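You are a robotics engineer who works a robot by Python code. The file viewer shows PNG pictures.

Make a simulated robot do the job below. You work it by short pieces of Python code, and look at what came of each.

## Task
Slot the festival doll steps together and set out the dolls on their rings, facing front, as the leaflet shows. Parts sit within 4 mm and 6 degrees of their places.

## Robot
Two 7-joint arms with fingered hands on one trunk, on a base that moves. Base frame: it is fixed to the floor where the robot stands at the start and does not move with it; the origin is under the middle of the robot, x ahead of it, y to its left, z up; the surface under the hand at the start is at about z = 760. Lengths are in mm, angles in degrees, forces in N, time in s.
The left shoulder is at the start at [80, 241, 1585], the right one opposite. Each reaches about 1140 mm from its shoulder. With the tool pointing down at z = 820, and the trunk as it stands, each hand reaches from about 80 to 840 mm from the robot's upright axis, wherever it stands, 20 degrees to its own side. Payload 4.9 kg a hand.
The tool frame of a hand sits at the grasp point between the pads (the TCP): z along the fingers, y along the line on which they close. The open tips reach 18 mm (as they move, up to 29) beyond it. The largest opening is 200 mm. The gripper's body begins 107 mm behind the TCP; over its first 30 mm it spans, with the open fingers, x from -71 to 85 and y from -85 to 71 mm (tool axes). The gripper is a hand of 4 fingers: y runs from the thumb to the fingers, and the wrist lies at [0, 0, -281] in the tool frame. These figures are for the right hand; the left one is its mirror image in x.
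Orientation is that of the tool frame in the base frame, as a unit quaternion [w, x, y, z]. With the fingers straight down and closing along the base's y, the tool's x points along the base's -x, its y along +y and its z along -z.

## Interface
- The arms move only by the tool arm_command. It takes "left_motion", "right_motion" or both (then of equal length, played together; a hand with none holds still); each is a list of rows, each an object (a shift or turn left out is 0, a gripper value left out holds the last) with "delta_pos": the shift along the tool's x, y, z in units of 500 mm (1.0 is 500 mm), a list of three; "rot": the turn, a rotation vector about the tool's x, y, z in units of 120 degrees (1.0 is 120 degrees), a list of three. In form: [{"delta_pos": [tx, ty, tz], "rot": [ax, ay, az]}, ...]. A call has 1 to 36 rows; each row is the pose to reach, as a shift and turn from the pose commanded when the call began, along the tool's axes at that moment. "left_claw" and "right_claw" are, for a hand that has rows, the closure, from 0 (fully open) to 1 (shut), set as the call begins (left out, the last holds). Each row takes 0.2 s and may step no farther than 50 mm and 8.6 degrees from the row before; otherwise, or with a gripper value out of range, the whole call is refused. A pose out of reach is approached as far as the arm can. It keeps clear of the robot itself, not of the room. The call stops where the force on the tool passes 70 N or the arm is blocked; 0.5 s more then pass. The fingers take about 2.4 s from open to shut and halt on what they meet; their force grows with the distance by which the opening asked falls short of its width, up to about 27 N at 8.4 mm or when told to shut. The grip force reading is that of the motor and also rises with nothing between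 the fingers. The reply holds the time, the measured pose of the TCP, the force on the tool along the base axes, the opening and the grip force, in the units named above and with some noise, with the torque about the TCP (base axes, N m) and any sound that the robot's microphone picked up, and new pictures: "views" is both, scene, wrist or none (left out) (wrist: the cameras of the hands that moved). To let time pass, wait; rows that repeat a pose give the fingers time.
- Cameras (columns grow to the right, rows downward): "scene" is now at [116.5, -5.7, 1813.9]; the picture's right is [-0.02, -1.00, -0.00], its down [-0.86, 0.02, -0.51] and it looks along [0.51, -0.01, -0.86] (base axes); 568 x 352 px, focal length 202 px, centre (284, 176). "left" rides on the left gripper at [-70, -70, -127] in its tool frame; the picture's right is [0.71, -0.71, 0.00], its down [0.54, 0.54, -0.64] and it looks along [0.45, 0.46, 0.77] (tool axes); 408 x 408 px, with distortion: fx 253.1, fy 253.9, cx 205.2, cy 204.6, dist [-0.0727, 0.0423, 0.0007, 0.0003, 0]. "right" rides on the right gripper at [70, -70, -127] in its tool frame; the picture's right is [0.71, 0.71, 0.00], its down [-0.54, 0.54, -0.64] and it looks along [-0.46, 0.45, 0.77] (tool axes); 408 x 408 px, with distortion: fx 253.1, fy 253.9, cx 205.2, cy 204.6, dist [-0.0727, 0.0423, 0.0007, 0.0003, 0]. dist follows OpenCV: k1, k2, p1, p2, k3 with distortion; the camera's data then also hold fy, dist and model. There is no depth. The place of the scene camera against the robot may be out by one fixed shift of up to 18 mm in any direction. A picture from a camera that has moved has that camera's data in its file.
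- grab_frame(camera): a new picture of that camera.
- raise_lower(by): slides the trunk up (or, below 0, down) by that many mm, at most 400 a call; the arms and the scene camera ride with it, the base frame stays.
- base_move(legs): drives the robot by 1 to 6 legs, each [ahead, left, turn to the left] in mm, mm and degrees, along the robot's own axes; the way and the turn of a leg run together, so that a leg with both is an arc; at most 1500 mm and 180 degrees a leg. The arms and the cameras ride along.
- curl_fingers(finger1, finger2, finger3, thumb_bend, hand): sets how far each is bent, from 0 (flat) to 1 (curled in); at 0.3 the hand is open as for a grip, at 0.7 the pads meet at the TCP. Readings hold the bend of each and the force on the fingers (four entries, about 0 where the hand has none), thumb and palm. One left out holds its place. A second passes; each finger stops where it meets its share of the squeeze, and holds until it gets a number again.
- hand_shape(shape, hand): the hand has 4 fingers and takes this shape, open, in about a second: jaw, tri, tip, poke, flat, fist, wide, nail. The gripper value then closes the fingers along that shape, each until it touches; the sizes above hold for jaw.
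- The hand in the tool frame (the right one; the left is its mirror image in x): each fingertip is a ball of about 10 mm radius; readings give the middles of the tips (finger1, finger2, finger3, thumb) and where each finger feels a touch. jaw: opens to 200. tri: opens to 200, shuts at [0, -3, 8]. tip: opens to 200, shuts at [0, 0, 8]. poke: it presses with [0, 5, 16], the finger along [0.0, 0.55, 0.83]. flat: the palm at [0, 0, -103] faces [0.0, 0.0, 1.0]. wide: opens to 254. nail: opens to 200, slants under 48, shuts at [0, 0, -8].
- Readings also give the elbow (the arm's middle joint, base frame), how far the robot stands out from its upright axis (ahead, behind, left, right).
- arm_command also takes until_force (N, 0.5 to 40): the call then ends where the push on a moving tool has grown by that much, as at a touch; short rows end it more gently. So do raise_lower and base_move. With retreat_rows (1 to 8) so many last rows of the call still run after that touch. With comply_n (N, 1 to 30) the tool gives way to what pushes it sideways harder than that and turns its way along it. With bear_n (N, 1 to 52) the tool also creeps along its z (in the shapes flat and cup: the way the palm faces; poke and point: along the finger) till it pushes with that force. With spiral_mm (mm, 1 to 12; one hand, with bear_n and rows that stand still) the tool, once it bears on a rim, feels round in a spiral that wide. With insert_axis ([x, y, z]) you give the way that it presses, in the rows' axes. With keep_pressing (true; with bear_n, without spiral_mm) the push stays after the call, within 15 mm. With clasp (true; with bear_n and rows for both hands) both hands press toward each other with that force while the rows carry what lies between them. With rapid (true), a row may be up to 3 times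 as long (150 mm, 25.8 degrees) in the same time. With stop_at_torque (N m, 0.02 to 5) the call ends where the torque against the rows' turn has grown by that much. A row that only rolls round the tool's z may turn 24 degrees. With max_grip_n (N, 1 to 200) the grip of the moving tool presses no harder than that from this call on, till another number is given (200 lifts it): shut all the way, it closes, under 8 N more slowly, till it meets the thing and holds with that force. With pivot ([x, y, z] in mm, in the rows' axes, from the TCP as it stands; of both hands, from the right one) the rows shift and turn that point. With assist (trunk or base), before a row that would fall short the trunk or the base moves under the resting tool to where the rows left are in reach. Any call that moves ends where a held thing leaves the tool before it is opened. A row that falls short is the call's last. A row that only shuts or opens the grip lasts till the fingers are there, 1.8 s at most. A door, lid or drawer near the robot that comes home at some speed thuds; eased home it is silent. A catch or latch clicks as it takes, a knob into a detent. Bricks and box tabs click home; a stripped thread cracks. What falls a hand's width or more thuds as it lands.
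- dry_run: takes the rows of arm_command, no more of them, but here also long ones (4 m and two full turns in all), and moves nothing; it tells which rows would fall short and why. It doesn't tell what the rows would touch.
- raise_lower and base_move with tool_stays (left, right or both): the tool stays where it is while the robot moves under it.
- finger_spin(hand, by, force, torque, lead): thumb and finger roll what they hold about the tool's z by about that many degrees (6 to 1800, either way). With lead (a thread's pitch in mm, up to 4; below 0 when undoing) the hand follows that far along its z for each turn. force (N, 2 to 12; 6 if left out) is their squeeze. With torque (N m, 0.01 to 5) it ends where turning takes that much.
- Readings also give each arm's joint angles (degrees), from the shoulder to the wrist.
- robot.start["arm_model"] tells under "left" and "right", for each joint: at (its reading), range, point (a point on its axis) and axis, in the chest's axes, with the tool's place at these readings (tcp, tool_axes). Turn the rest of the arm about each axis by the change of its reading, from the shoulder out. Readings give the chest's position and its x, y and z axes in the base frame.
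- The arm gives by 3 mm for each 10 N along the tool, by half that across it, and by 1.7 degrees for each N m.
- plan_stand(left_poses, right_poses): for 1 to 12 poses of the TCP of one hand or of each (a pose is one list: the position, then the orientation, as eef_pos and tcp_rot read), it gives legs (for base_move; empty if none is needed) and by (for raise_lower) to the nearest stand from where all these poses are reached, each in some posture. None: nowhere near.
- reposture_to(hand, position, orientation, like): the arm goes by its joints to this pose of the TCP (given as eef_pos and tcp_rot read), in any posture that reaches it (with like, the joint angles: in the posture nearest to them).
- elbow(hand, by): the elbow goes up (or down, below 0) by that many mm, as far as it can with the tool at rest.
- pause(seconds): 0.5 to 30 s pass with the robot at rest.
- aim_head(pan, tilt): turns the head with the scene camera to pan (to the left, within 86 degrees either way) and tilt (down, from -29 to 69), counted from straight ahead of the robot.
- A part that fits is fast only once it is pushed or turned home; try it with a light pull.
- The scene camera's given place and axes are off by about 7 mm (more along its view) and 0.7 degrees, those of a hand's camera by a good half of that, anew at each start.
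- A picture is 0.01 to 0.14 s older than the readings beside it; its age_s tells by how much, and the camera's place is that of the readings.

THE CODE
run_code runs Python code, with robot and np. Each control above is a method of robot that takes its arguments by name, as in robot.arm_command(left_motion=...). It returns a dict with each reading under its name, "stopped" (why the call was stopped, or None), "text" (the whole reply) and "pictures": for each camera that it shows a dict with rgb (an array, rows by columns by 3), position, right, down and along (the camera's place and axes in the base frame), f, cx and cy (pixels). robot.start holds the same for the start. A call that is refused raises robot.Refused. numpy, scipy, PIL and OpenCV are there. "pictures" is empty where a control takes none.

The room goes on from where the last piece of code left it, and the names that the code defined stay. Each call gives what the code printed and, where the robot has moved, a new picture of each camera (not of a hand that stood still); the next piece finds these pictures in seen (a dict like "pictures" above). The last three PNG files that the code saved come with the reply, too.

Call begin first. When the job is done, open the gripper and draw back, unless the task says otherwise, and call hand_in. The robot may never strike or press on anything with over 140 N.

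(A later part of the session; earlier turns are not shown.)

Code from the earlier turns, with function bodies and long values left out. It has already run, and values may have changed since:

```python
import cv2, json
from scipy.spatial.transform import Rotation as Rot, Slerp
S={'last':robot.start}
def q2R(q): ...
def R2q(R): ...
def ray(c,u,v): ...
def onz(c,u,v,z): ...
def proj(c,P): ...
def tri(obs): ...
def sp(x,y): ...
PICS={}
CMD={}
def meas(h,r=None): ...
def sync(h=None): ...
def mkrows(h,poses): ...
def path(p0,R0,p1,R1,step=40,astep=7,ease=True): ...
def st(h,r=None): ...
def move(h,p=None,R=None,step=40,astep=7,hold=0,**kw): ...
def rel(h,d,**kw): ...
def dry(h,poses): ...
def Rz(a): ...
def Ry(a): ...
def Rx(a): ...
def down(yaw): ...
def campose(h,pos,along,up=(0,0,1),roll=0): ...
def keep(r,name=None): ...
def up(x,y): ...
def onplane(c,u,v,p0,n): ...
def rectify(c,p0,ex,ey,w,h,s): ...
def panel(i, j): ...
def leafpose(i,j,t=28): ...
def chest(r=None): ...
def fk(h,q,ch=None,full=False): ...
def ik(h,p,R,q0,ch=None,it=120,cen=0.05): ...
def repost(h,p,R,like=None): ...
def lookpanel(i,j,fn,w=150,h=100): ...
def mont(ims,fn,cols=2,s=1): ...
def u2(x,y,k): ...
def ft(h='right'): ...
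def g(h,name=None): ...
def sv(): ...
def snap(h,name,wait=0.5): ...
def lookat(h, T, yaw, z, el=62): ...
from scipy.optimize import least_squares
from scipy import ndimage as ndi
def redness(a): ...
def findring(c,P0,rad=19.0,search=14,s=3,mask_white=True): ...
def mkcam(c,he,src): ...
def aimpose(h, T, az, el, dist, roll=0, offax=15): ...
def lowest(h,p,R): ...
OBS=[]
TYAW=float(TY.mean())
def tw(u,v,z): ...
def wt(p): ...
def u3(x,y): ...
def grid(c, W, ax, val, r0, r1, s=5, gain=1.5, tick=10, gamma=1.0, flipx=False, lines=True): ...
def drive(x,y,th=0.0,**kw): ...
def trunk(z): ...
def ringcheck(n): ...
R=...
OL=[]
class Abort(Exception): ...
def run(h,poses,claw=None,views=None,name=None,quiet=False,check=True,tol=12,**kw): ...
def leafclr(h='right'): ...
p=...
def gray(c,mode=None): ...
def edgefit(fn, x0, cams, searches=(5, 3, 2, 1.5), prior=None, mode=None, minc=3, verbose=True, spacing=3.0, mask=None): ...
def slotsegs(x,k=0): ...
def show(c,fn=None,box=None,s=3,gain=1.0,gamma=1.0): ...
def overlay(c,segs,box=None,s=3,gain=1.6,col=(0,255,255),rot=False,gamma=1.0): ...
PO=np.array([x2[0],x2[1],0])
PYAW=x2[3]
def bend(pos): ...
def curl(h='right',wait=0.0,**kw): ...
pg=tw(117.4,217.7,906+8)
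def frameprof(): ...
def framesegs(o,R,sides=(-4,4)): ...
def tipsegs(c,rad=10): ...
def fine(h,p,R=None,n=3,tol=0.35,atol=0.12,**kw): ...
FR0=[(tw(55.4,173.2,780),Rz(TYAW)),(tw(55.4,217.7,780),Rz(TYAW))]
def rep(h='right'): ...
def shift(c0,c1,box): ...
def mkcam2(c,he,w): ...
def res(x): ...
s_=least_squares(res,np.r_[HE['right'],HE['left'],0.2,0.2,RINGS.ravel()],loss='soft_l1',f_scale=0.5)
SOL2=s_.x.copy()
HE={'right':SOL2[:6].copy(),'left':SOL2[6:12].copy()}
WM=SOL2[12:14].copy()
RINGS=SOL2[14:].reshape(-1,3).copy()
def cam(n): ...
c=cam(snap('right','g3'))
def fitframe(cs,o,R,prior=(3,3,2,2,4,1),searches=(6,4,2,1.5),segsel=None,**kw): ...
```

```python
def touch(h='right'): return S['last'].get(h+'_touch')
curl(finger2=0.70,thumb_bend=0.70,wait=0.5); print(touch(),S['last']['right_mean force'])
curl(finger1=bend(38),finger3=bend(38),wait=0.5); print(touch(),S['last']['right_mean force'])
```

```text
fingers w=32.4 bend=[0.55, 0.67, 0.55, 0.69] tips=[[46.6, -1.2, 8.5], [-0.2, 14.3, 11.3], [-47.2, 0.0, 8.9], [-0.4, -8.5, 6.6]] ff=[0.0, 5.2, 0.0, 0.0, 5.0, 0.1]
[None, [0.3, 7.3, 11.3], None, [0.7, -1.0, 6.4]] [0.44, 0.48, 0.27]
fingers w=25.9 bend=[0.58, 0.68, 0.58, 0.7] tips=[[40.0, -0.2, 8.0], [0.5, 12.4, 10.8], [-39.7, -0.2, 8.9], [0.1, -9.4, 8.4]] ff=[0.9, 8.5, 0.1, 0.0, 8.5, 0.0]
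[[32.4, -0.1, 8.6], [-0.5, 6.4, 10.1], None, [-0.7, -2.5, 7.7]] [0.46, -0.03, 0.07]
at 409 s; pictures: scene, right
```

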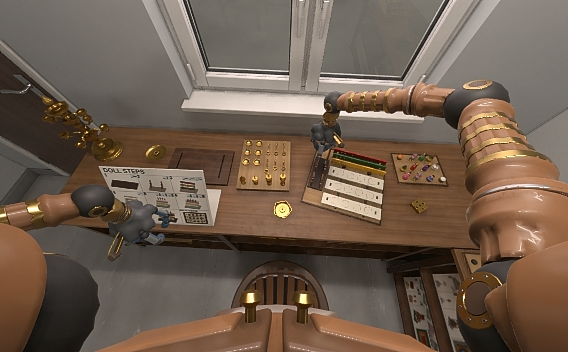

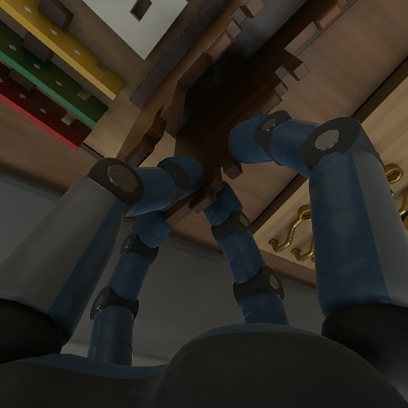

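```python
curl(finger1=bend(32),finger3=bend(32),wait=1.0); print(touch(),S['last']['right_mean force'])
```

```text
fingers w=25.0 bend=[0.58, 0.68, 0.58, 0.7] tips=[[38.4, 1.2, 10.3], [0.5, 12.4, 10.8], [-37.4, 0.4, 10.1], [-0.4, -9.5, 8.7]] ff=[8.3, 9.4, 8.5, 0.0, 7.5, 0.0]
[[30.9, 1.0, 10.8], [0.1, 5.7, 9.7], [-31.3, 1.4, 9.7], [-0.8, -2.1, 9.0]] [0.46, -0.26, 0.79]
at 411 s; pictures: scene
```

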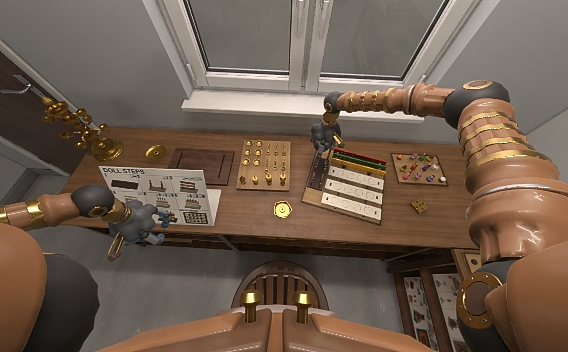

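```python
r=rel('right',[0,0,30],step=4,until_force=6); print(ft())
if not r['stopped']:
    rel('right',[0,0,110],step=20); 
c=cam(snap('right','h0')); print(ft(),touch(),S['last']['right_mean force'])
show(c,'a.png',box=(100,0,360,260),s=3.5,gain=2.2)
```

```text
right t=413.2 p=[814.8   6.3 943. ] err=[-0.4 -0.5 -1. ] aerr=[-0.2 -0.1 -0.4] F=[1.0, -0.2, -1.3] T=[0.0, -0.02, -0.03] w=25.0 ff=16.5 stop=None
fingers w=25.0 bend=[0.58, 0.68, 0.58, 0.7] tips=[[38.4, 1.2, 10.3], [0.5, 12.4, 10.8], [-37.4, 0.4, 10.1], [-0.4, -9.5, 8.7]] ff=[8.5, 9.2, 8.4, 0.1, 7.4, 0.0]
right t=415.1 p=[ 815.8    7.7 1053.5] err=[ 0.6  0.9 -0.5] aerr=[-0.2 -0.1 -0.4] F=[-0.3, -0.3, -1.5] T=[0.02, -0.05, 0.02] w=25.0 ff=16.2 stop=None
fingers w=25.0 bend=[0.58, 0.68, 0.58, 0.7] tips=[[38.4, 1.2, 10.3], [0.5, 12.4, 10.8], [-37.4, 0.4, 10.1], [-0.4, -9.5, 8.7]] ff=[8.4, 9.1, 8.4, 0.0, 7.4, 0.1] [[31.1, 0.6, 9.9], [0.3, 5.9, 10.4], [-31.4, 1.1, 10.1], [0.4, -2.7, 9.1]] [0.15, 0.18, -1.15]
at 416 s; pictures: scene, right, a.png
```

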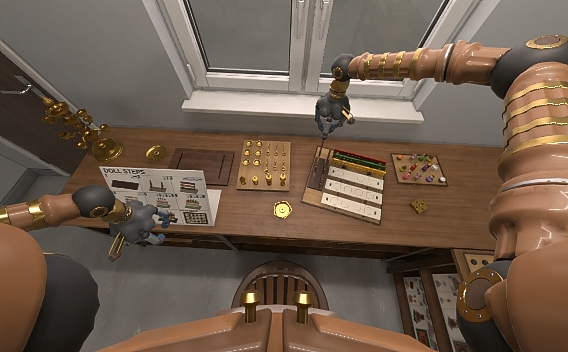

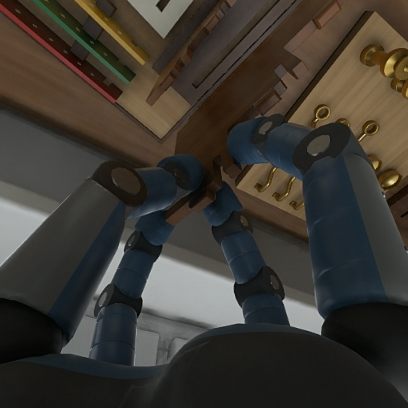

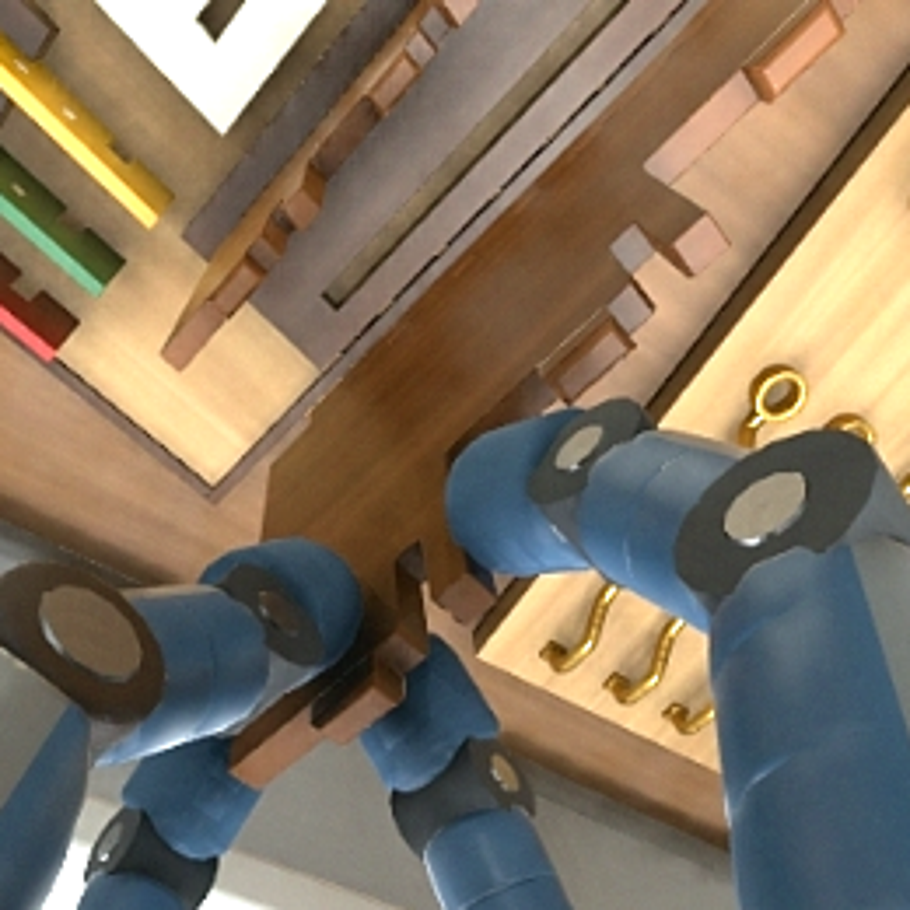

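```python
from matplotlib.path import Path as MPath
```

```text
Traceback (most recent call last):
  File "code55", line 2, in <module>
    from matplotlib.path import Path as MPath
ModuleNotFoundError: No module named 'matplotlib'
at 416 s; pictures: none, as the robot has not moved
```

```python
rel('right',[0,0,70],quiet=True,step=25)
move('right',[650,60,1150],down(0),step=25); print(S['last']['right_joint angles'])
keep(robot.hand_shape(shape='jaw',hand='left')); 
move('left',[340,600,1110],down(-180),claw=0); print(S['last']['left_joint angles'])
p,R=campose('left',[560,400,1130],[0.05,-1,-0.05],up=(0,0,-1)); print(p,lowest('left',p,R))
move('left',[450,420,1130],down(-225)); print(S['last']['left_joint angles'])
print(dry('left',[(p,R)]))
```

```text
right t=419.2 p=[ 646.6   60.3 1148.8] err=[-3.4  0.3 -1.2] aerr=[-0.3  0.  -0.2] F=[0.5, 0.6, -1.0] T=[0.02, -0.03, 0.02] w=25.0 ff=16.9 stop=None
[40.0, 102.9, -109.8, 118.3, 92.3, -66.7, -13.0]
Traceback (most recent call last):
  File "code56", line 5, in <module>
    move('left',[340,600,1110],down(-180),claw=0); print(S['last']['left_joint angles'])
    ~~~~^^^^^^^^^^^^^^^^^^^^^^^^^^^^^^^^^^^^^^^^^
  File "code4", line 45, in move
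    return run(h,ps,**kw)
  File "code40", line 10, in run
    if 'every row is in reach' not in t: raise Abort(t)
                                         ^^^^^^^^^^^^^^
Abort: left hand would fall short: row 6, 7, 8 (row 6: joint 4 at its end (1 is at the shoulder); short by 23.0 mm and 7.0 degrees; the last pose is in reach with the trunk moved by 100.0 mm; with assist the robot looks for a place from which the rows are in reach)
left fingertips at the last pose, as now bent (base frame): [[269.0, 598.0, 1103.0], [340.0, 527.0, 1103.0], [411.0, 598.0, 1103.0], [340.0, 670.0, 1103.0]]
at 420 s; pictures: scene, right, left
```

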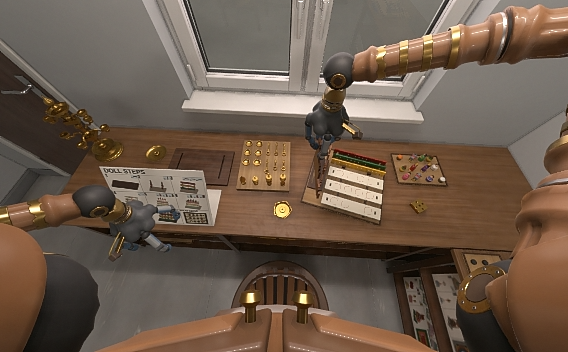

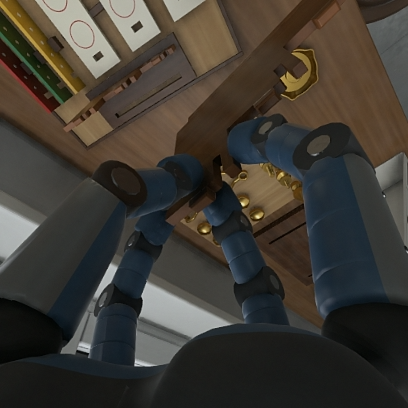

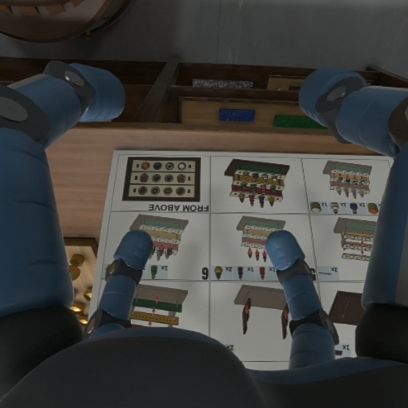

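```python
trunk(1630)
move('right',[660,60,1170],down(0),step=25,quiet=True)
move('left',[450,480,1100],down(-225),claw=0); print(S['last']['left_joint angles'])
p,R=campose('left',[590,380,1110],[0.05,-1,-0.10],up=(0,0,-1)); print(p,lowest('left',p,R))
print(dry('left',[(p,R)]))
```

```text
chest [69.3, 184.6, 1628.0] None L [ 358.2  653.6 1098.7] R [ 650.    59.5 1270.8]
left t=428.9 p=[ 450.1  479.6 1100.1] err=[ 0.1 -0.4  0.1] aerr=[ 0.   0.1 -0.2] F=[-0.1, 0.7, -0.5] T=[0.0, -0.03, 0.03] w=197.3 ff=0.0 stop=None
[59.6, 95.0, -136.7, 137.2, 55.1, -56.2, -50.0]
[ 596.6  221.2 1089.6] [[ 517.4  266.7 1030. ]
 [ 522.3  156.2 1137.6]
 [ 676.7  164.3 1137.4]
 [ 670.7  275.1 1029.9]]
every row is in reach
left fingertips at the last pose, as now bent (base frame): [[517.0, 266.0, 1029.0], [522.0, 154.0, 1137.0], [677.0, 163.0, 1137.0], [671.0, 273.0, 1030.0]]
at 429 s; pictures: scene, right, left
```

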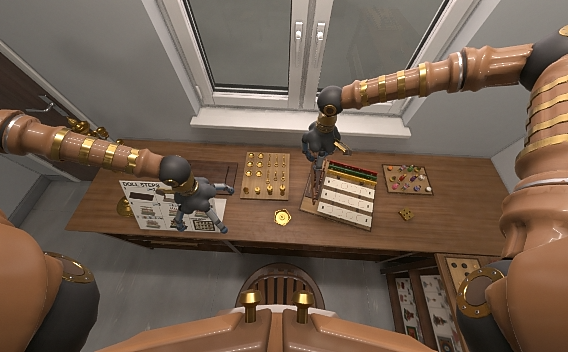

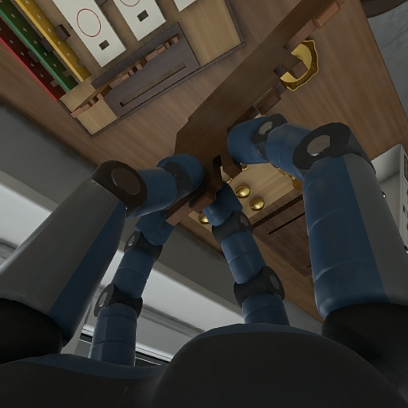

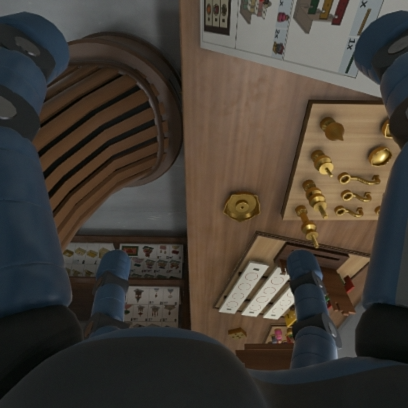

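```python
p,R=campose('left',[590,385,1060],[0.03,-1,0.0],up=(0,0,-1))
move('left',p,R,step=25); cl=cam(snap('left','h1l')); cr=cam(snap('right','h1r'))
p,R=meas('right'); 
def inhand(h,o,Ro):
    p,R=meas(h); return R.T@(o-p),R.T@Ro
o0=p+np.array([-62,1.7,-8-(906-780)+1]); Ro=np.eye(3)
grid(cl,lambda a,b,z:np.array([o0[0]+a,o0[1]+b,o0[2]+z]),'v',4,(-110,110),(-25,150),s=6,gain=2,gamma=0.9,lines=False).save('a.png')
```

```text
left t=432.2 p=[ 593.1  225.4 1054.6] err=[-0.4  0.5 -0.8] aerr=[ 0.1  0.1 -0.4] F=[-0.1, 0.0, 0.4] T=[0.01, 0.01, -0.03] w=197.3 ff=0.2 stop=None
at 433 s; pictures: scene, left, a.png
```

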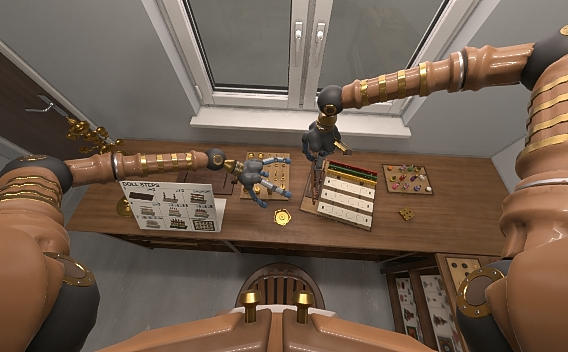

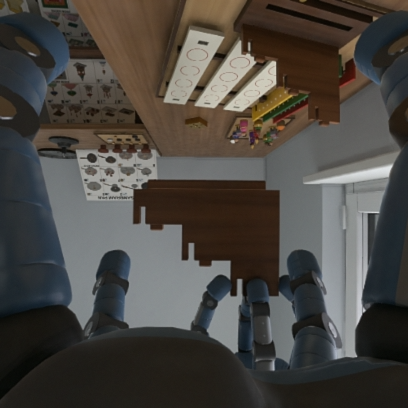

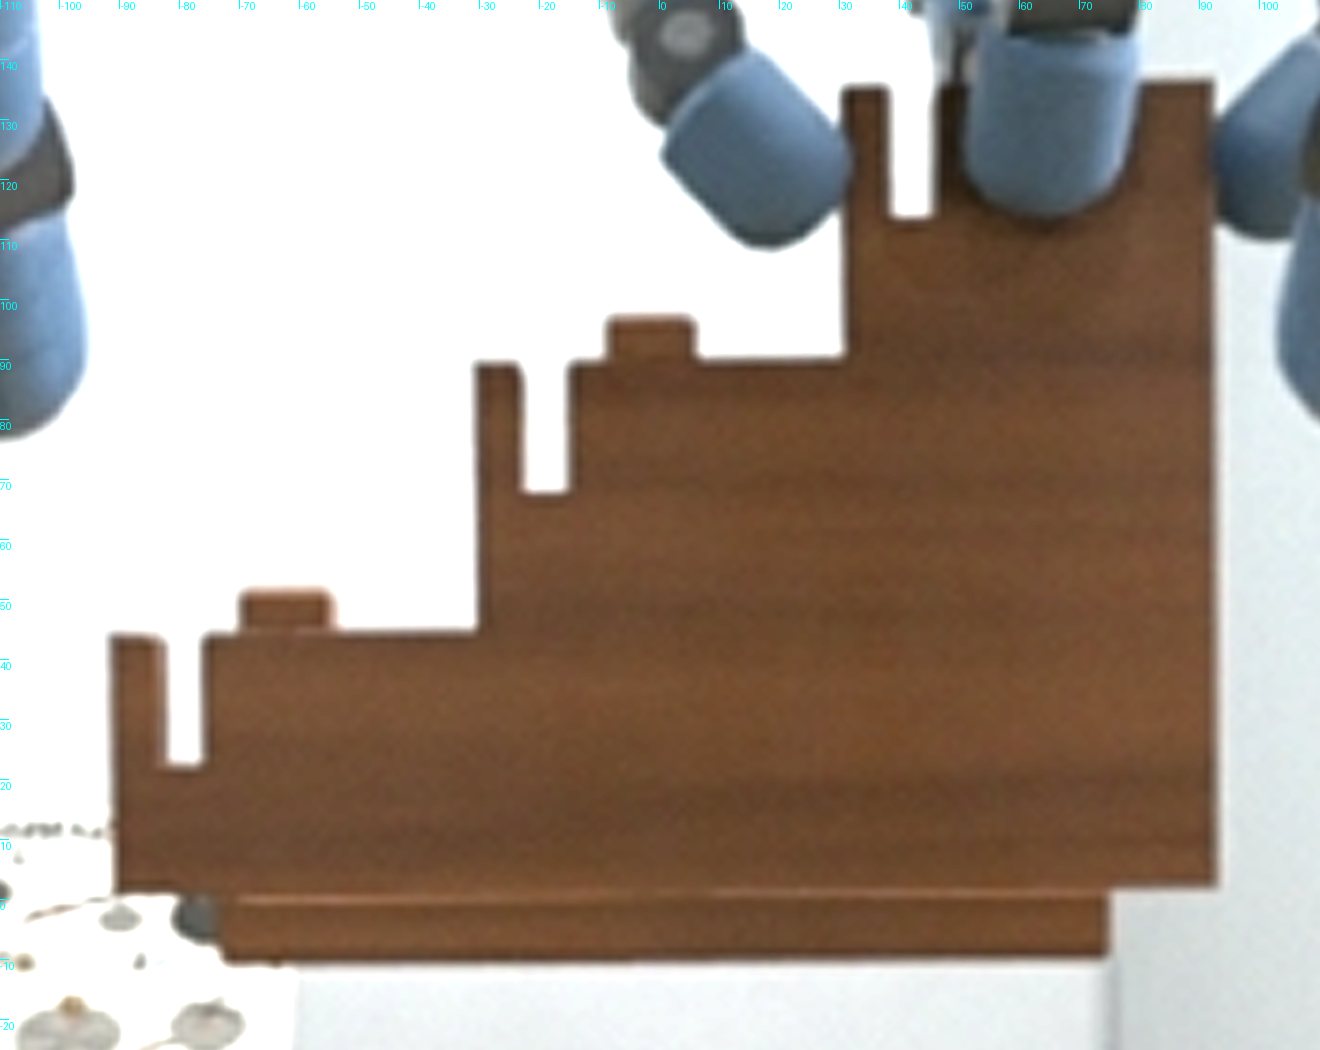

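```python
def inpoly(poly,pts):
    poly=np.array(poly,float); x,y=pts[:,0:1],pts[:,1:2]; a=poly; b=np.roll(poly,-1,0)
    c=((a[:,1]>y)!=(b[:,1]>y))&(x<(b[:,0]-a[:,0])*(y-a[:,1])/(b[:,1]-a[:,1]+1e-12)+a[:,0])
    return c.sum(1)%2==1
class Prism:
    # loops in the plane of local axes ax=(i,j); thickness along axis k from t0 to t1
    def __init__(s,loops,ax,t0,t1): s.loops=[np.array(l,float) for l in loops]; s.ax=ax; s.k=3-sum(ax); s.t=(t0,t1)
    def P(s,a,t):
        v=np.zeros(3); v[s.ax[0]],v[s.ax[1]],v[s.k]=a[0],a[1],t; return v
    def inside(s,Q):
        m=(Q[:,s.k]>s.t[0]+0.15)&(Q[:,s.k]<s.t[1]-0.15); out=np.zeros(len(Q),bool)
        if m.any():
            q=Q[m][:,list(s.ax)]; r=np.zeros(len(q),bool)
            for l in s.loops: r^=inpoly(l,q)
            out[m]=r
        return out
    def edges(s):
        out=[]
        for l in s.loops:
            for i in range(len(l)):
                a,b=l[i],l[(i+1)%len(l)]
                for t in s.t: out.append((s.P(a,t),s.P(b,t)))
                out.append((s.P(a,s.t[0]),s.P(a,s.t[1])))
        return out
    def visible(s,eye,piece=10,minlen=3.5,trim=0.8):
        out=[]
        for A,B in s.edges():
            L=np.linalg.norm(B-A)
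            if L<minlen: continue
            d=(B-A)/L; A2=A+d*trim; B2=B-d*trim; n=int(np.ceil(L/piece))
            for i in range(n):
                a=A2+(B2-A2)*i/n; b=A2+(B2-A2)*(i+1)/n; m=(a+b)/2; v=eye-m; v/=np.linalg.norm(v)
                if not s.inside(m+v*np.r_[np.arange(0.7,12,0.5),np.arange(12,200,2.)][:,None]).any(): out.append((a,b))
        return out
def fingermask(c,dil=3):
    a=ndi.gaussian_filter(c['rgb'].astype(np.float32),(1,1,0)); p,R=c['tcp']
    m=(a[...,2]>a[...,0]*1.3+3)
    # add the links from the palm to each tip
    M=np.zeros((408,408),np.uint8)
    for t in c['tips']:
        t=np.array(t); e=np.array([t[0],t[1],0]); rr=np.linalg.norm(e); e=np.round(e/max(rr,1e-3)) if rr>15 else None
    for t,e in zip(c['tips'],([1,0,0],[0,1,0],[-1,0,0],[0,-1,0])):
        e=np.array(e,float)*([1,1,1] if c['hand']=='right' else [-1,1,1]); t=np.array(t); r_=t@e
        ch=[t,t+e*(17 if r_<70 else 0)+[0,0,-21],e*(0.5*r_+54)+[0,0,-50],e*57+[0,0,-103]]
        for A,B in zip(ch[:-1],ch[1:]):
            for w in np.linspace(0,1,12):
                Q=p+R@(A+(B-A)*w); z=(Q-c['position'])@c['along']
                if z<25: continue
                uv=proj(c,Q)[0]
                if np.abs(uv).max()<2000: cv2.circle(M,(int(uv[0]),int(uv[1])),int(14*253/z),1,-1)
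    M[318:]=1
    return ndi.binary_dilation(m|(M>0),iterations=dil)
def fitpart(pr,cs,o,R,prior=(3,3,3,2,2,2),searches=(5,3,2,1.5),pivot=(0,0,0),keepseg=None,mode=None,minc=3,verbose=True):
    pv=np.array(pivot,float); masks=[fingermask(c) for c in cs]
    vis=[[s for s in pr.visible(R.T@(c['position']-o)) if keepseg is None or keepseg(k,s)] for k,c in enumerate(cs)]
    def pose(x):
        Rr=R@Rot.from_rotvec(np.radians(x[3:6])).as_matrix(); return o+R@(x[:3]+pv)-Rr@pv,Rr
    def fn(x,k):
        oo,Rr=pose(x); return [(oo+Rr@a,oo+Rr@b,None) for a,b in vis[k]]
    x=edgefit(fn,np.zeros(6),cs,searches=searches,prior=prior,mask=lambda k,p:not masks[k][int(p[1]),int(p[0])],mode=mode,minc=minc,verbose=verbose)
    return (*pose(x),[fn(x,k) for k in range(len(cs))])
FRAME=Prism([frameprof()],(0,2),-4,4)
o2,R2,sg=fitpart(FRAME,[cl,cr],o0,np.eye(3),pivot=(62,0,126))
o1,R1,sg1=fitpart(FRAME,[cr],o0,np.eye(3),pivot=(62,0,126),prior=(1,1,1,2,2,2))
print(o2,o1)
mont([overlay(cl,sg[0],box=(110,130,300,320),s=4,gain=1.5,rot=True),overlay(cr,sg[1],box=(140,0,370,230),s=3.3,gain=2.2)],'a.png')
```

```text
fit [-0.58, -1.55, 1.53, -0.28, -0.49, 1.15] n 328 med 0.18 per view [156, 172]
fit [-0.81, -1.54, 1.22, -0.28, -0.6, 1.07] n 169 med 0.21 per view [169]
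[ 596.6   59.7 1040.1] [ 596.6   59.8 1039.7]
at 433 s; pictures: a.png
```

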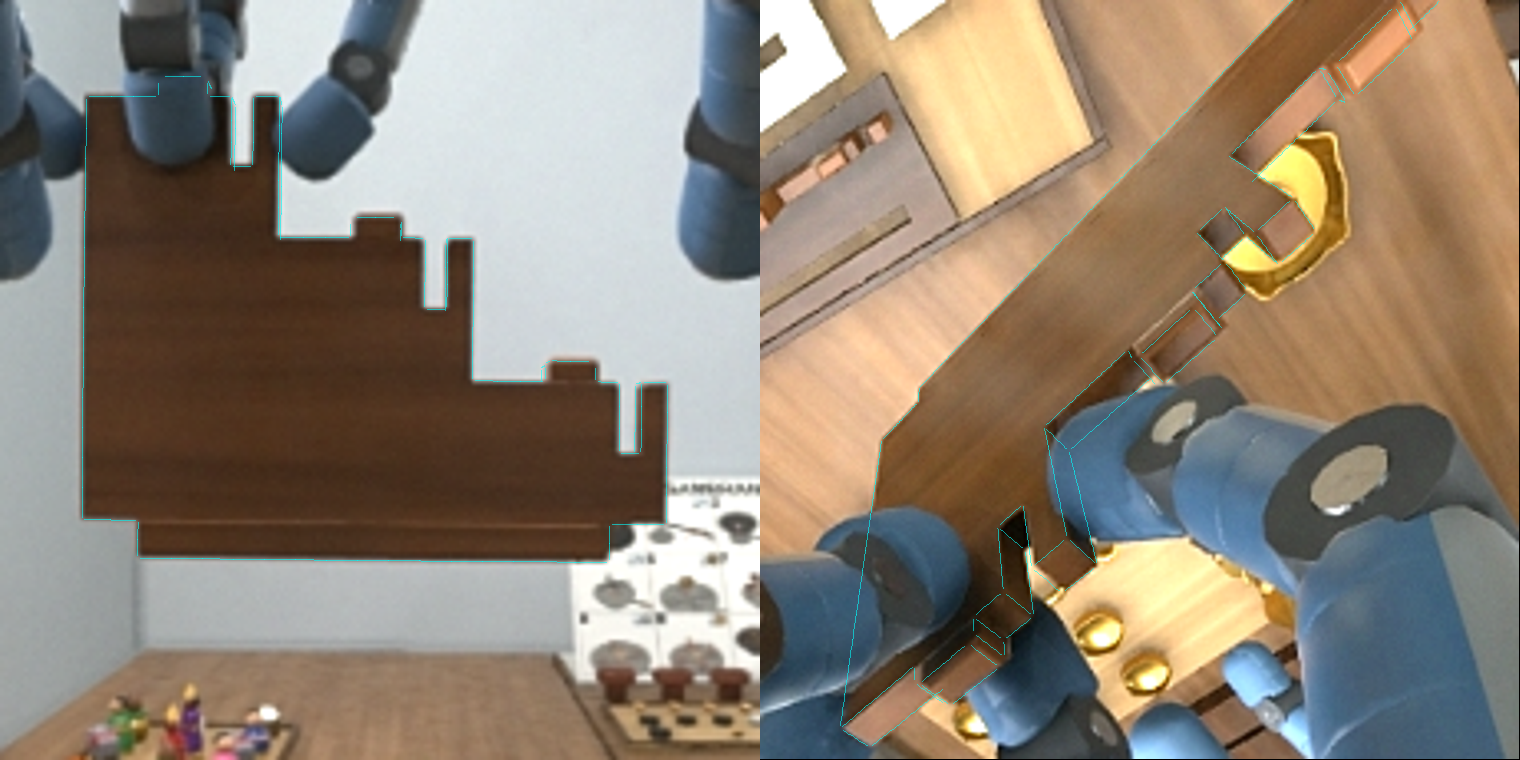

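```python
def CR(c): return np.array(c['position']),np.stack([c['right'],c['down'],c['along']],1)
def tocam(c,o,R): p,Rc=CR(c); return Rc.T@(o-p),Rc.T@R
def fromcam(c,oR): p,Rc=CR(c); return p+Rc@oR[0],Rc@oR[1]
HELD=tocam(cr,o2,R2)
def toolfor(h,held,o,Ro):
    # tool pose that puts the held part (given in the camera's frame) at o,Ro
    c=cam(S['refpic'][h]); oo,RR=fromcam(c,held); p,R=c['tcp']
    dR=Ro@RR.T; return o+dR@(p-oo),dR@R
S['refpic']={'right':PICS['h1r'],'left':PICS['h1l']}
move('left',[450,480,1100],down(-225),quiet=True); move('left',[350,640,1090],down(-135),claw=0.8,quiet=True)
def pw(a,b,z): return PO+Rz(PYAW)@np.array([a,b,0])+np.array([0,0,z])
PZ=778.5
move('right',[810,60,1170],step=25,quiet=True)
drive(60,760)
pt,Rt=toolfor('right',HELD,pw(0,120,PZ+12+25),Rz(PYAW)); print(pt)
move('right',[pt[0],pt[1],1170],Rt,step=25); trunk(1510); print(leafclr())
```

```text
base [66.4, 777.4, 0.7] None L [ 355.5 1226.4 1090.1] R [ 808.1  645.6 1172.5]
[833.  773.1 947. ]
right t=448.3 p=[ 831.6  771.9 1168.1] err=[-1.4 -1.2 -1.9] aerr=[-0.   0.1  0.1] F=[0.6, 0.3, -1.3] T=[-0.04, -0.06, -0.01] w=25.0 ff=16.7 stop=None
chest [72.3, 776.2, 1507.8] None L [ 355.1 1225.6  966.6] R [ 832.   772.4 1043.3]
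[383, 268]
at 451 s; pictures: scene, right, left
```

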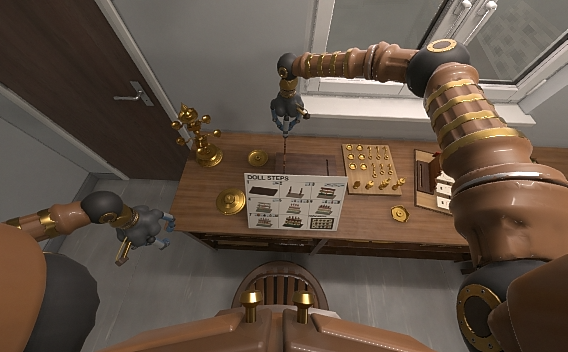

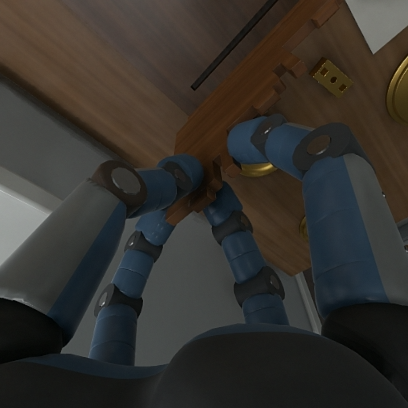

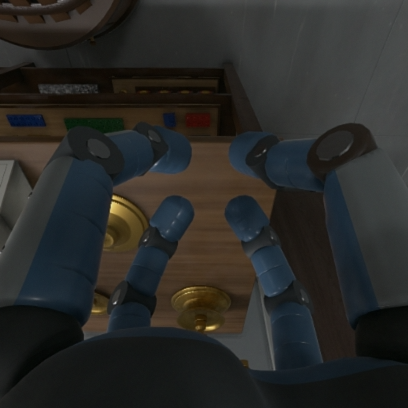

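```python
def rv(R): return np.round(np.degrees(Rot.from_matrix(R).as_rotvec()),2).tolist()
def segmask(c,segs_poly,dil=3):
    M=np.zeros((408,408),np.uint8)
    for Q in segs_poly: cv2.fillPoly(M,[np.round(proj(c,Q)).astype(np.int32)],1)
    return ndi.binary_dilation(M>0,iterations=dil)
def prismmask(c,pr,o,R,dil=2):
    polys=[np.array([o+R@pr.P(a,t) for a in pr.loops[0]]) for t in np.linspace(*pr.t,5)]
    return segmask(c,polys,dil)
def fitslots(c,extra=None,searches=(4,2,1.5)):
    m=fingermask(c)
    if extra is not None: m=m|extra
    y=edgefit(lambda y,k:slotsegs([y[0],y[1],PZ,y[2],75.9,4.5,120]),[PO[0],PO[1],PYAW],[c],searches=searches,prior=[2,2,0.6],mask=lambda k,p:not m[int(p[1]),int(p[0])])
    return y
def framecheck(name,side):
    global HELD
    c=cam(snap('right',name)); o,R=fromcam(c,HELD)
    o,R,sg=fitpart(FRAME,[c],o,R,pivot=(62,0,126),prior=(0.5,0.5,0.5,1,1,1),searches=(3,2,1.5),minc=2)
    HELD=tocam(c,o,R)
    y=fitslots(c,prismmask(c,FRAME,o,R)); Rp=Rz(y[2]); so=np.array([y[0],y[1],PZ])+Rp@[0,120*side,0]
    ten=Rp.T@(o+R@[0,0,-12]-so); print('tenon middle vs slot',np.round(ten,2).tolist(),'turn',rv(Rp.T@R))
    overlay(c,sg[0]+slotsegs([y[0],y[1],PZ,y[2],75.9,4.5,120]),box=(140,0,370,230),s=4,gain=2.8).save('a.png')
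    return c,o,R,so,Rp
move('right',pt+[0,0,15],Rt,step=20)
c,o,R,so,Rp=framecheck('i0',1)
```

```text
right t=452.7 p=[832.9 772.  961.6] err=[-0.1 -1.1 -0.4] aerr=[0.1 0.1 0.1] F=[-0.8, -0.5, -0.6] T=[-0.02, -0.07, -0.01] w=25.0 ff=16.5 stop=None
fit [-0.13, -0.01, -0.05, -0.17, -0.24, 0.27] n 146 med 0.21 per view [146]
fit [767.6, 654.06, -1.08] n 47 med 0.03 per view [47]
tenon middle vs slot [0.63, -0.99, 39.75] turn [-0.05, -0.13, 0.31]
at 453 s; pictures: scene, right, a.png
```

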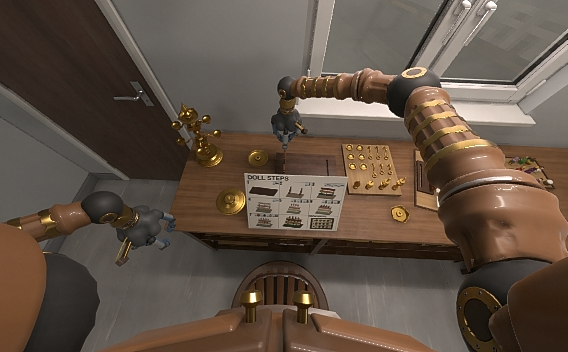

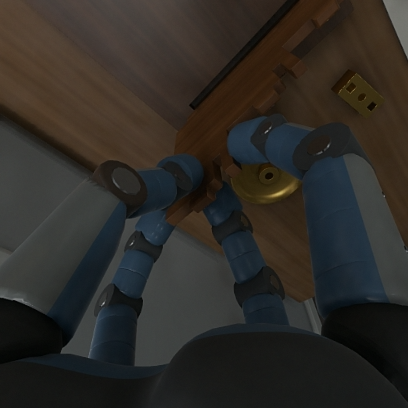

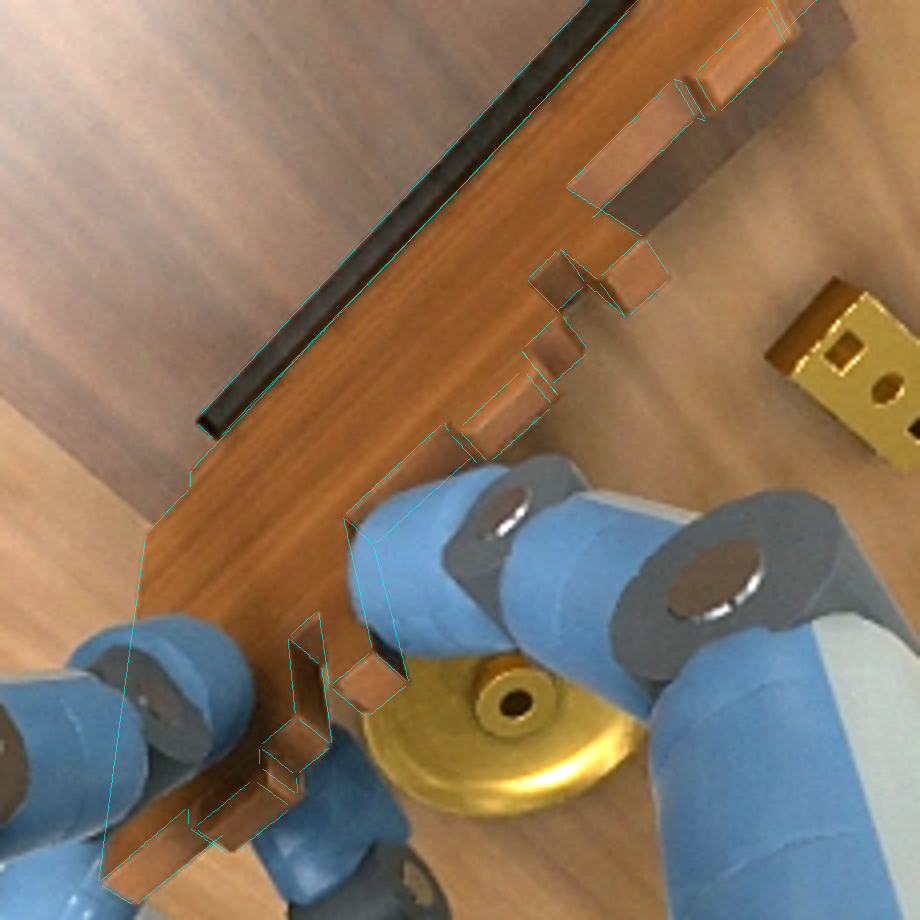

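```python
def correct(h,o,R,o_t,R_t,**kw):
    # move the hand so that a held part seen at (o,R) comes to (o_t,R_t); applied as an increment to the command
    p,_=meas(h); dR=R_t@R.T; dp=o_t+dR@(p-o)-p
    return move(h,CMD[h][0]+dp,dR@CMD[h][1],**kw)
correct('right',o,R,so+[0,0,12+14],Rp,step=8)
c,o,R,so,Rp=framecheck('i1',1)
```

```text
right t=454.9 p=[831.9 771.8 937.4] err=[-0.8 -1.8  1.3] aerr=[ 0.   0.1 -0.2] F=[-0.6, 0.2, 0.0] T=[0.0, -0.06, 0.02] w=25.0 ff=16.8 stop=None
fit [0.12, 0.61, -0.09, -1.44, 0.03, -0.22] n 139 med 0.29 per view [139]
numpy/_core/fromnumeric.py:3860: RuntimeWarning: Mean of empty slice.
  return _methods._mean(a, axis=axis, dtype=dtype,
numpy/_core/_methods.py:144: RuntimeWarning: invalid value encountered in scalar divide
  ret = ret.dtype.type(ret / rcount)
fit [768.03, 654.55, -1.12] n 0 med nan per view [0]
tenon middle vs slot [-0.96, -4.15, 15.09] turn [-1.54, 0.0, -0.42]
at 455 s; pictures: scene, right, a.png
```

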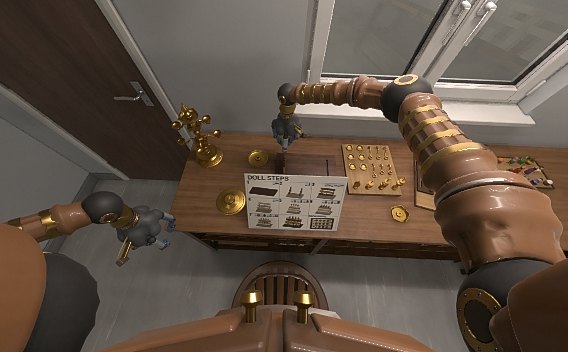

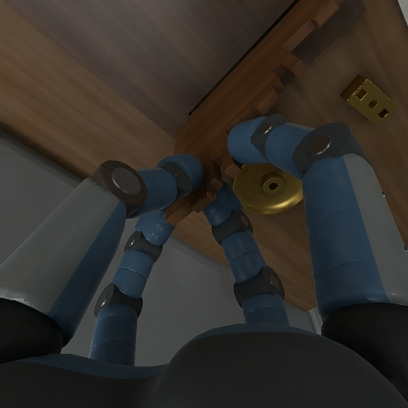

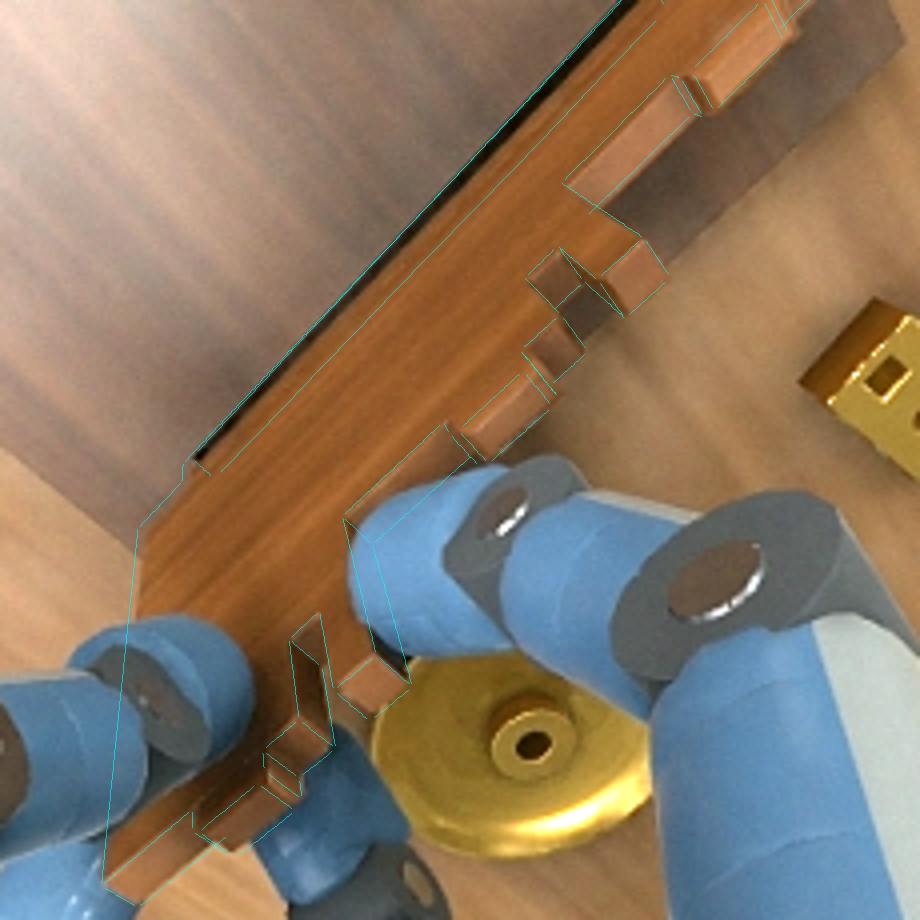

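```python
c0=cam('i0'); o,R=fromcam(c0,tocam(cr,o2,R2)); o,R,sg=fitpart(FRAME,[c0],o,R,pivot=(62,0,126),prior=(0.5,0.5,0.5,1,1,1),searches=(3,2,1.5),minc=2); HELD=tocam(c0,o,R)
def slotcheck(name,side,new=True):
    c=cam(snap('right',name) if new else name); o,R=fromcam(c,HELD)
    y=fitslots(c,prismmask(c,FRAME,o,R,dil=1)&prismmask(c,FRAME,o+[0,1.0,0],R,dil=1),searches=(2,1.5,1.2)); Rp=Rz(y[2]); so=np.array([y[0],y[1],PZ])+Rp@[0,120*side,0]
    ten=Rp.T@(o+R@[0,0,-12]-so); print('tenon middle vs slot',np.round(ten,2).tolist(),'turn',rv(Rp.T@R))
    sg=[(o+R@a,o+R@b) for a,b in FRAME.visible(R.T@(c['position']-o))]
    overlay(c,sg+slotsegs([y[0],y[1],PZ,y[2],75.9,4.5,120]),box=(160,0,320,150),s=6,gain=2.8).save('a.png')
    return c,o,R,so,Rp
c,o,R,so,Rp=slotcheck('i1',1,False)
```

```text
fit [-0.13, -0.01, -0.05, -0.17, -0.24, 0.27] n 146 med 0.21 per view [146]
fit [768.03, 654.34, -1.17] n 50 med 0.03 per view [50]
tenon middle vs slot [-1.1, -1.33, 15.1] turn [-0.1, -0.03, -0.15]
at 455 s; pictures: a.png
```

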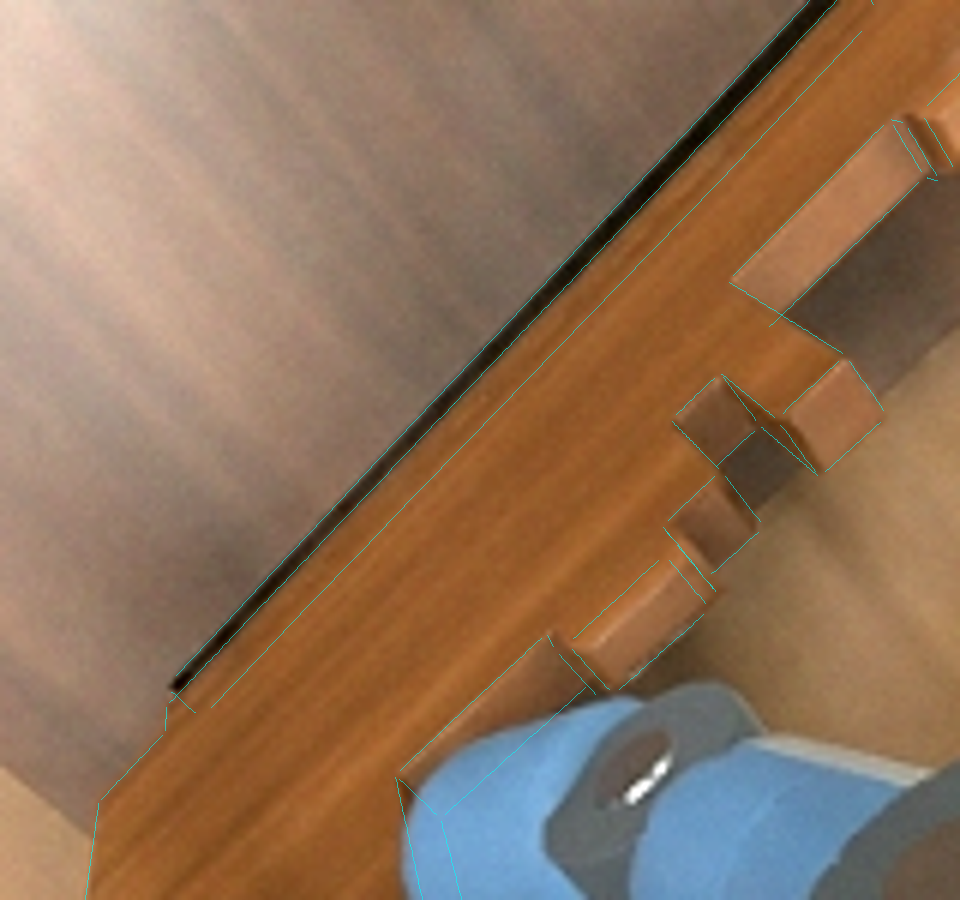

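```python
rel('right',[0.6,1.3,-7],step=4,quiet=True); print(rep())
z0=meas('right')[0][2]; print('expected touch of plate top at z',z0-8,'seated',z0-20)
r=rel('right',[0,0,-24],step=1.5,until_force=3,ease=False) if False else run('right',path(*CMD['right'],CMD['right'][0]+[0,0,-24],CMD['right'][1],1.5,7,False),until_force=3)
print(rep(),S['last']['right_mean force'],ft())
```

```text
cmd [833.3 774.9 929.1] meas [832.6 773.4 929.4] d [-0.7 -1.5  0.3] a [0.02, 0.08, -0.17]
expected touch of plate top at z 921.4 seated 909.4
right t=460.0 p=[833.2 773.9 911.9] err=[-0.1 -1.   6.8] aerr=[ 0.   0.1 -0.1] F=[0.2, 0.5, -0.1] T=[-0.01, -0.09, 0.08] w=25.3 ff=11.1 stop=stopped in row 15 (right hand): the force on the tool changed by as much as was asked; the commanded pose now lies on the row's line, as far along as the tool got
cmd [833.2 773.9 911.9] meas [833.2 773.9 911.6] d [ 0.   0.  -0.3] a [0.0, -0.0, 0.11] [-0.46, -0.12, -0.89] fingers w=24.9 bend=[0.58, 0.7, 0.58, 0.69] tips=[[38.3, -0.7, 9.6], [0.3, 10.7, 8.2], [-38.7, -0.7, 9.8], [-0.3, -12.3, 8.1]] ff=[9.0, 7.2, 9.5, 0.0, 6.3, 0.0]
at 461 s; pictures: scene, right
```

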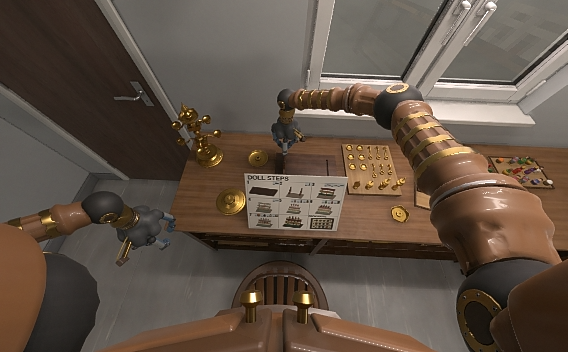

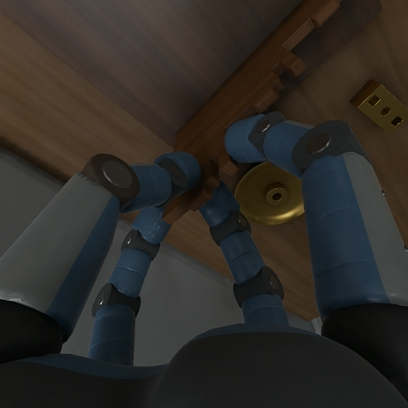

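```python
def lin(h,d,step=1.5): return path(*CMD[h],CMD[h][0]+np.array(d,float),CMD[h][1],step,7,False)
r=run('right',lin('right',[0,0,-6],0.7),until_force=4); print(rep(),S['last']['right_mean force'],ft())
c=cam(snap('right','i2')); o,R=fromcam(c,HELD)
o,R,sg=fitpart(FRAME,[c],o,R,pivot=(62,0,126),prior=(3,3,3,2,2,2),searches=(4,2,1.5),minc=2,keepseg=lambda k,s:s[0][2]>5)
print(Rz(PYAW).T@(o-pw(0,120,PZ)),rv(Rz(PYAW).T@R))
overlay(c,sg[0],box=(140,0,370,230),s=4,gain=2.8).save('a.png')
```

```text
right t=462.1 p=[833.6 774.1 911.8] err=[0.4 0.2 5.9] aerr=[-0.1 -0.1 -0. ] F=[-0.4, -0.2, -0.1] T=[0.01, 0.0, 0.06] w=25.3 ff=16.5 stop=stopped in row 5 (right hand): the force on the tool changed by as much as was asked; the commanded pose now lies on the row's line, as far along as the tool got
cmd [833.6 774.1 911.8] meas [833.6 774.1 911.8] d [0. 0. 0.] a [0.0, 0.0, 0.0] [-0.5, -0.07, 0.95] fingers w=25.3 bend=[0.58, 0.68, 0.59, 0.7] tips=[[39.1, 1.4, 10.3], [1.9, 13.2, 10.1], [-37.7, 1.5, 9.5], [0.0, -9.9, 8.2]] ff=[9.4, 7.7, 9.3, 0.0, 6.6, 0.0]
fit [0.05, 0.2, -0.28, -0.5, 0.24, 0.03] n 109 med 0.2 per view [109]
[ 0.1 -0.1  1.5] [-0.65, 0.15, -0.1]
at 463 s; pictures: scene, a.png
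```

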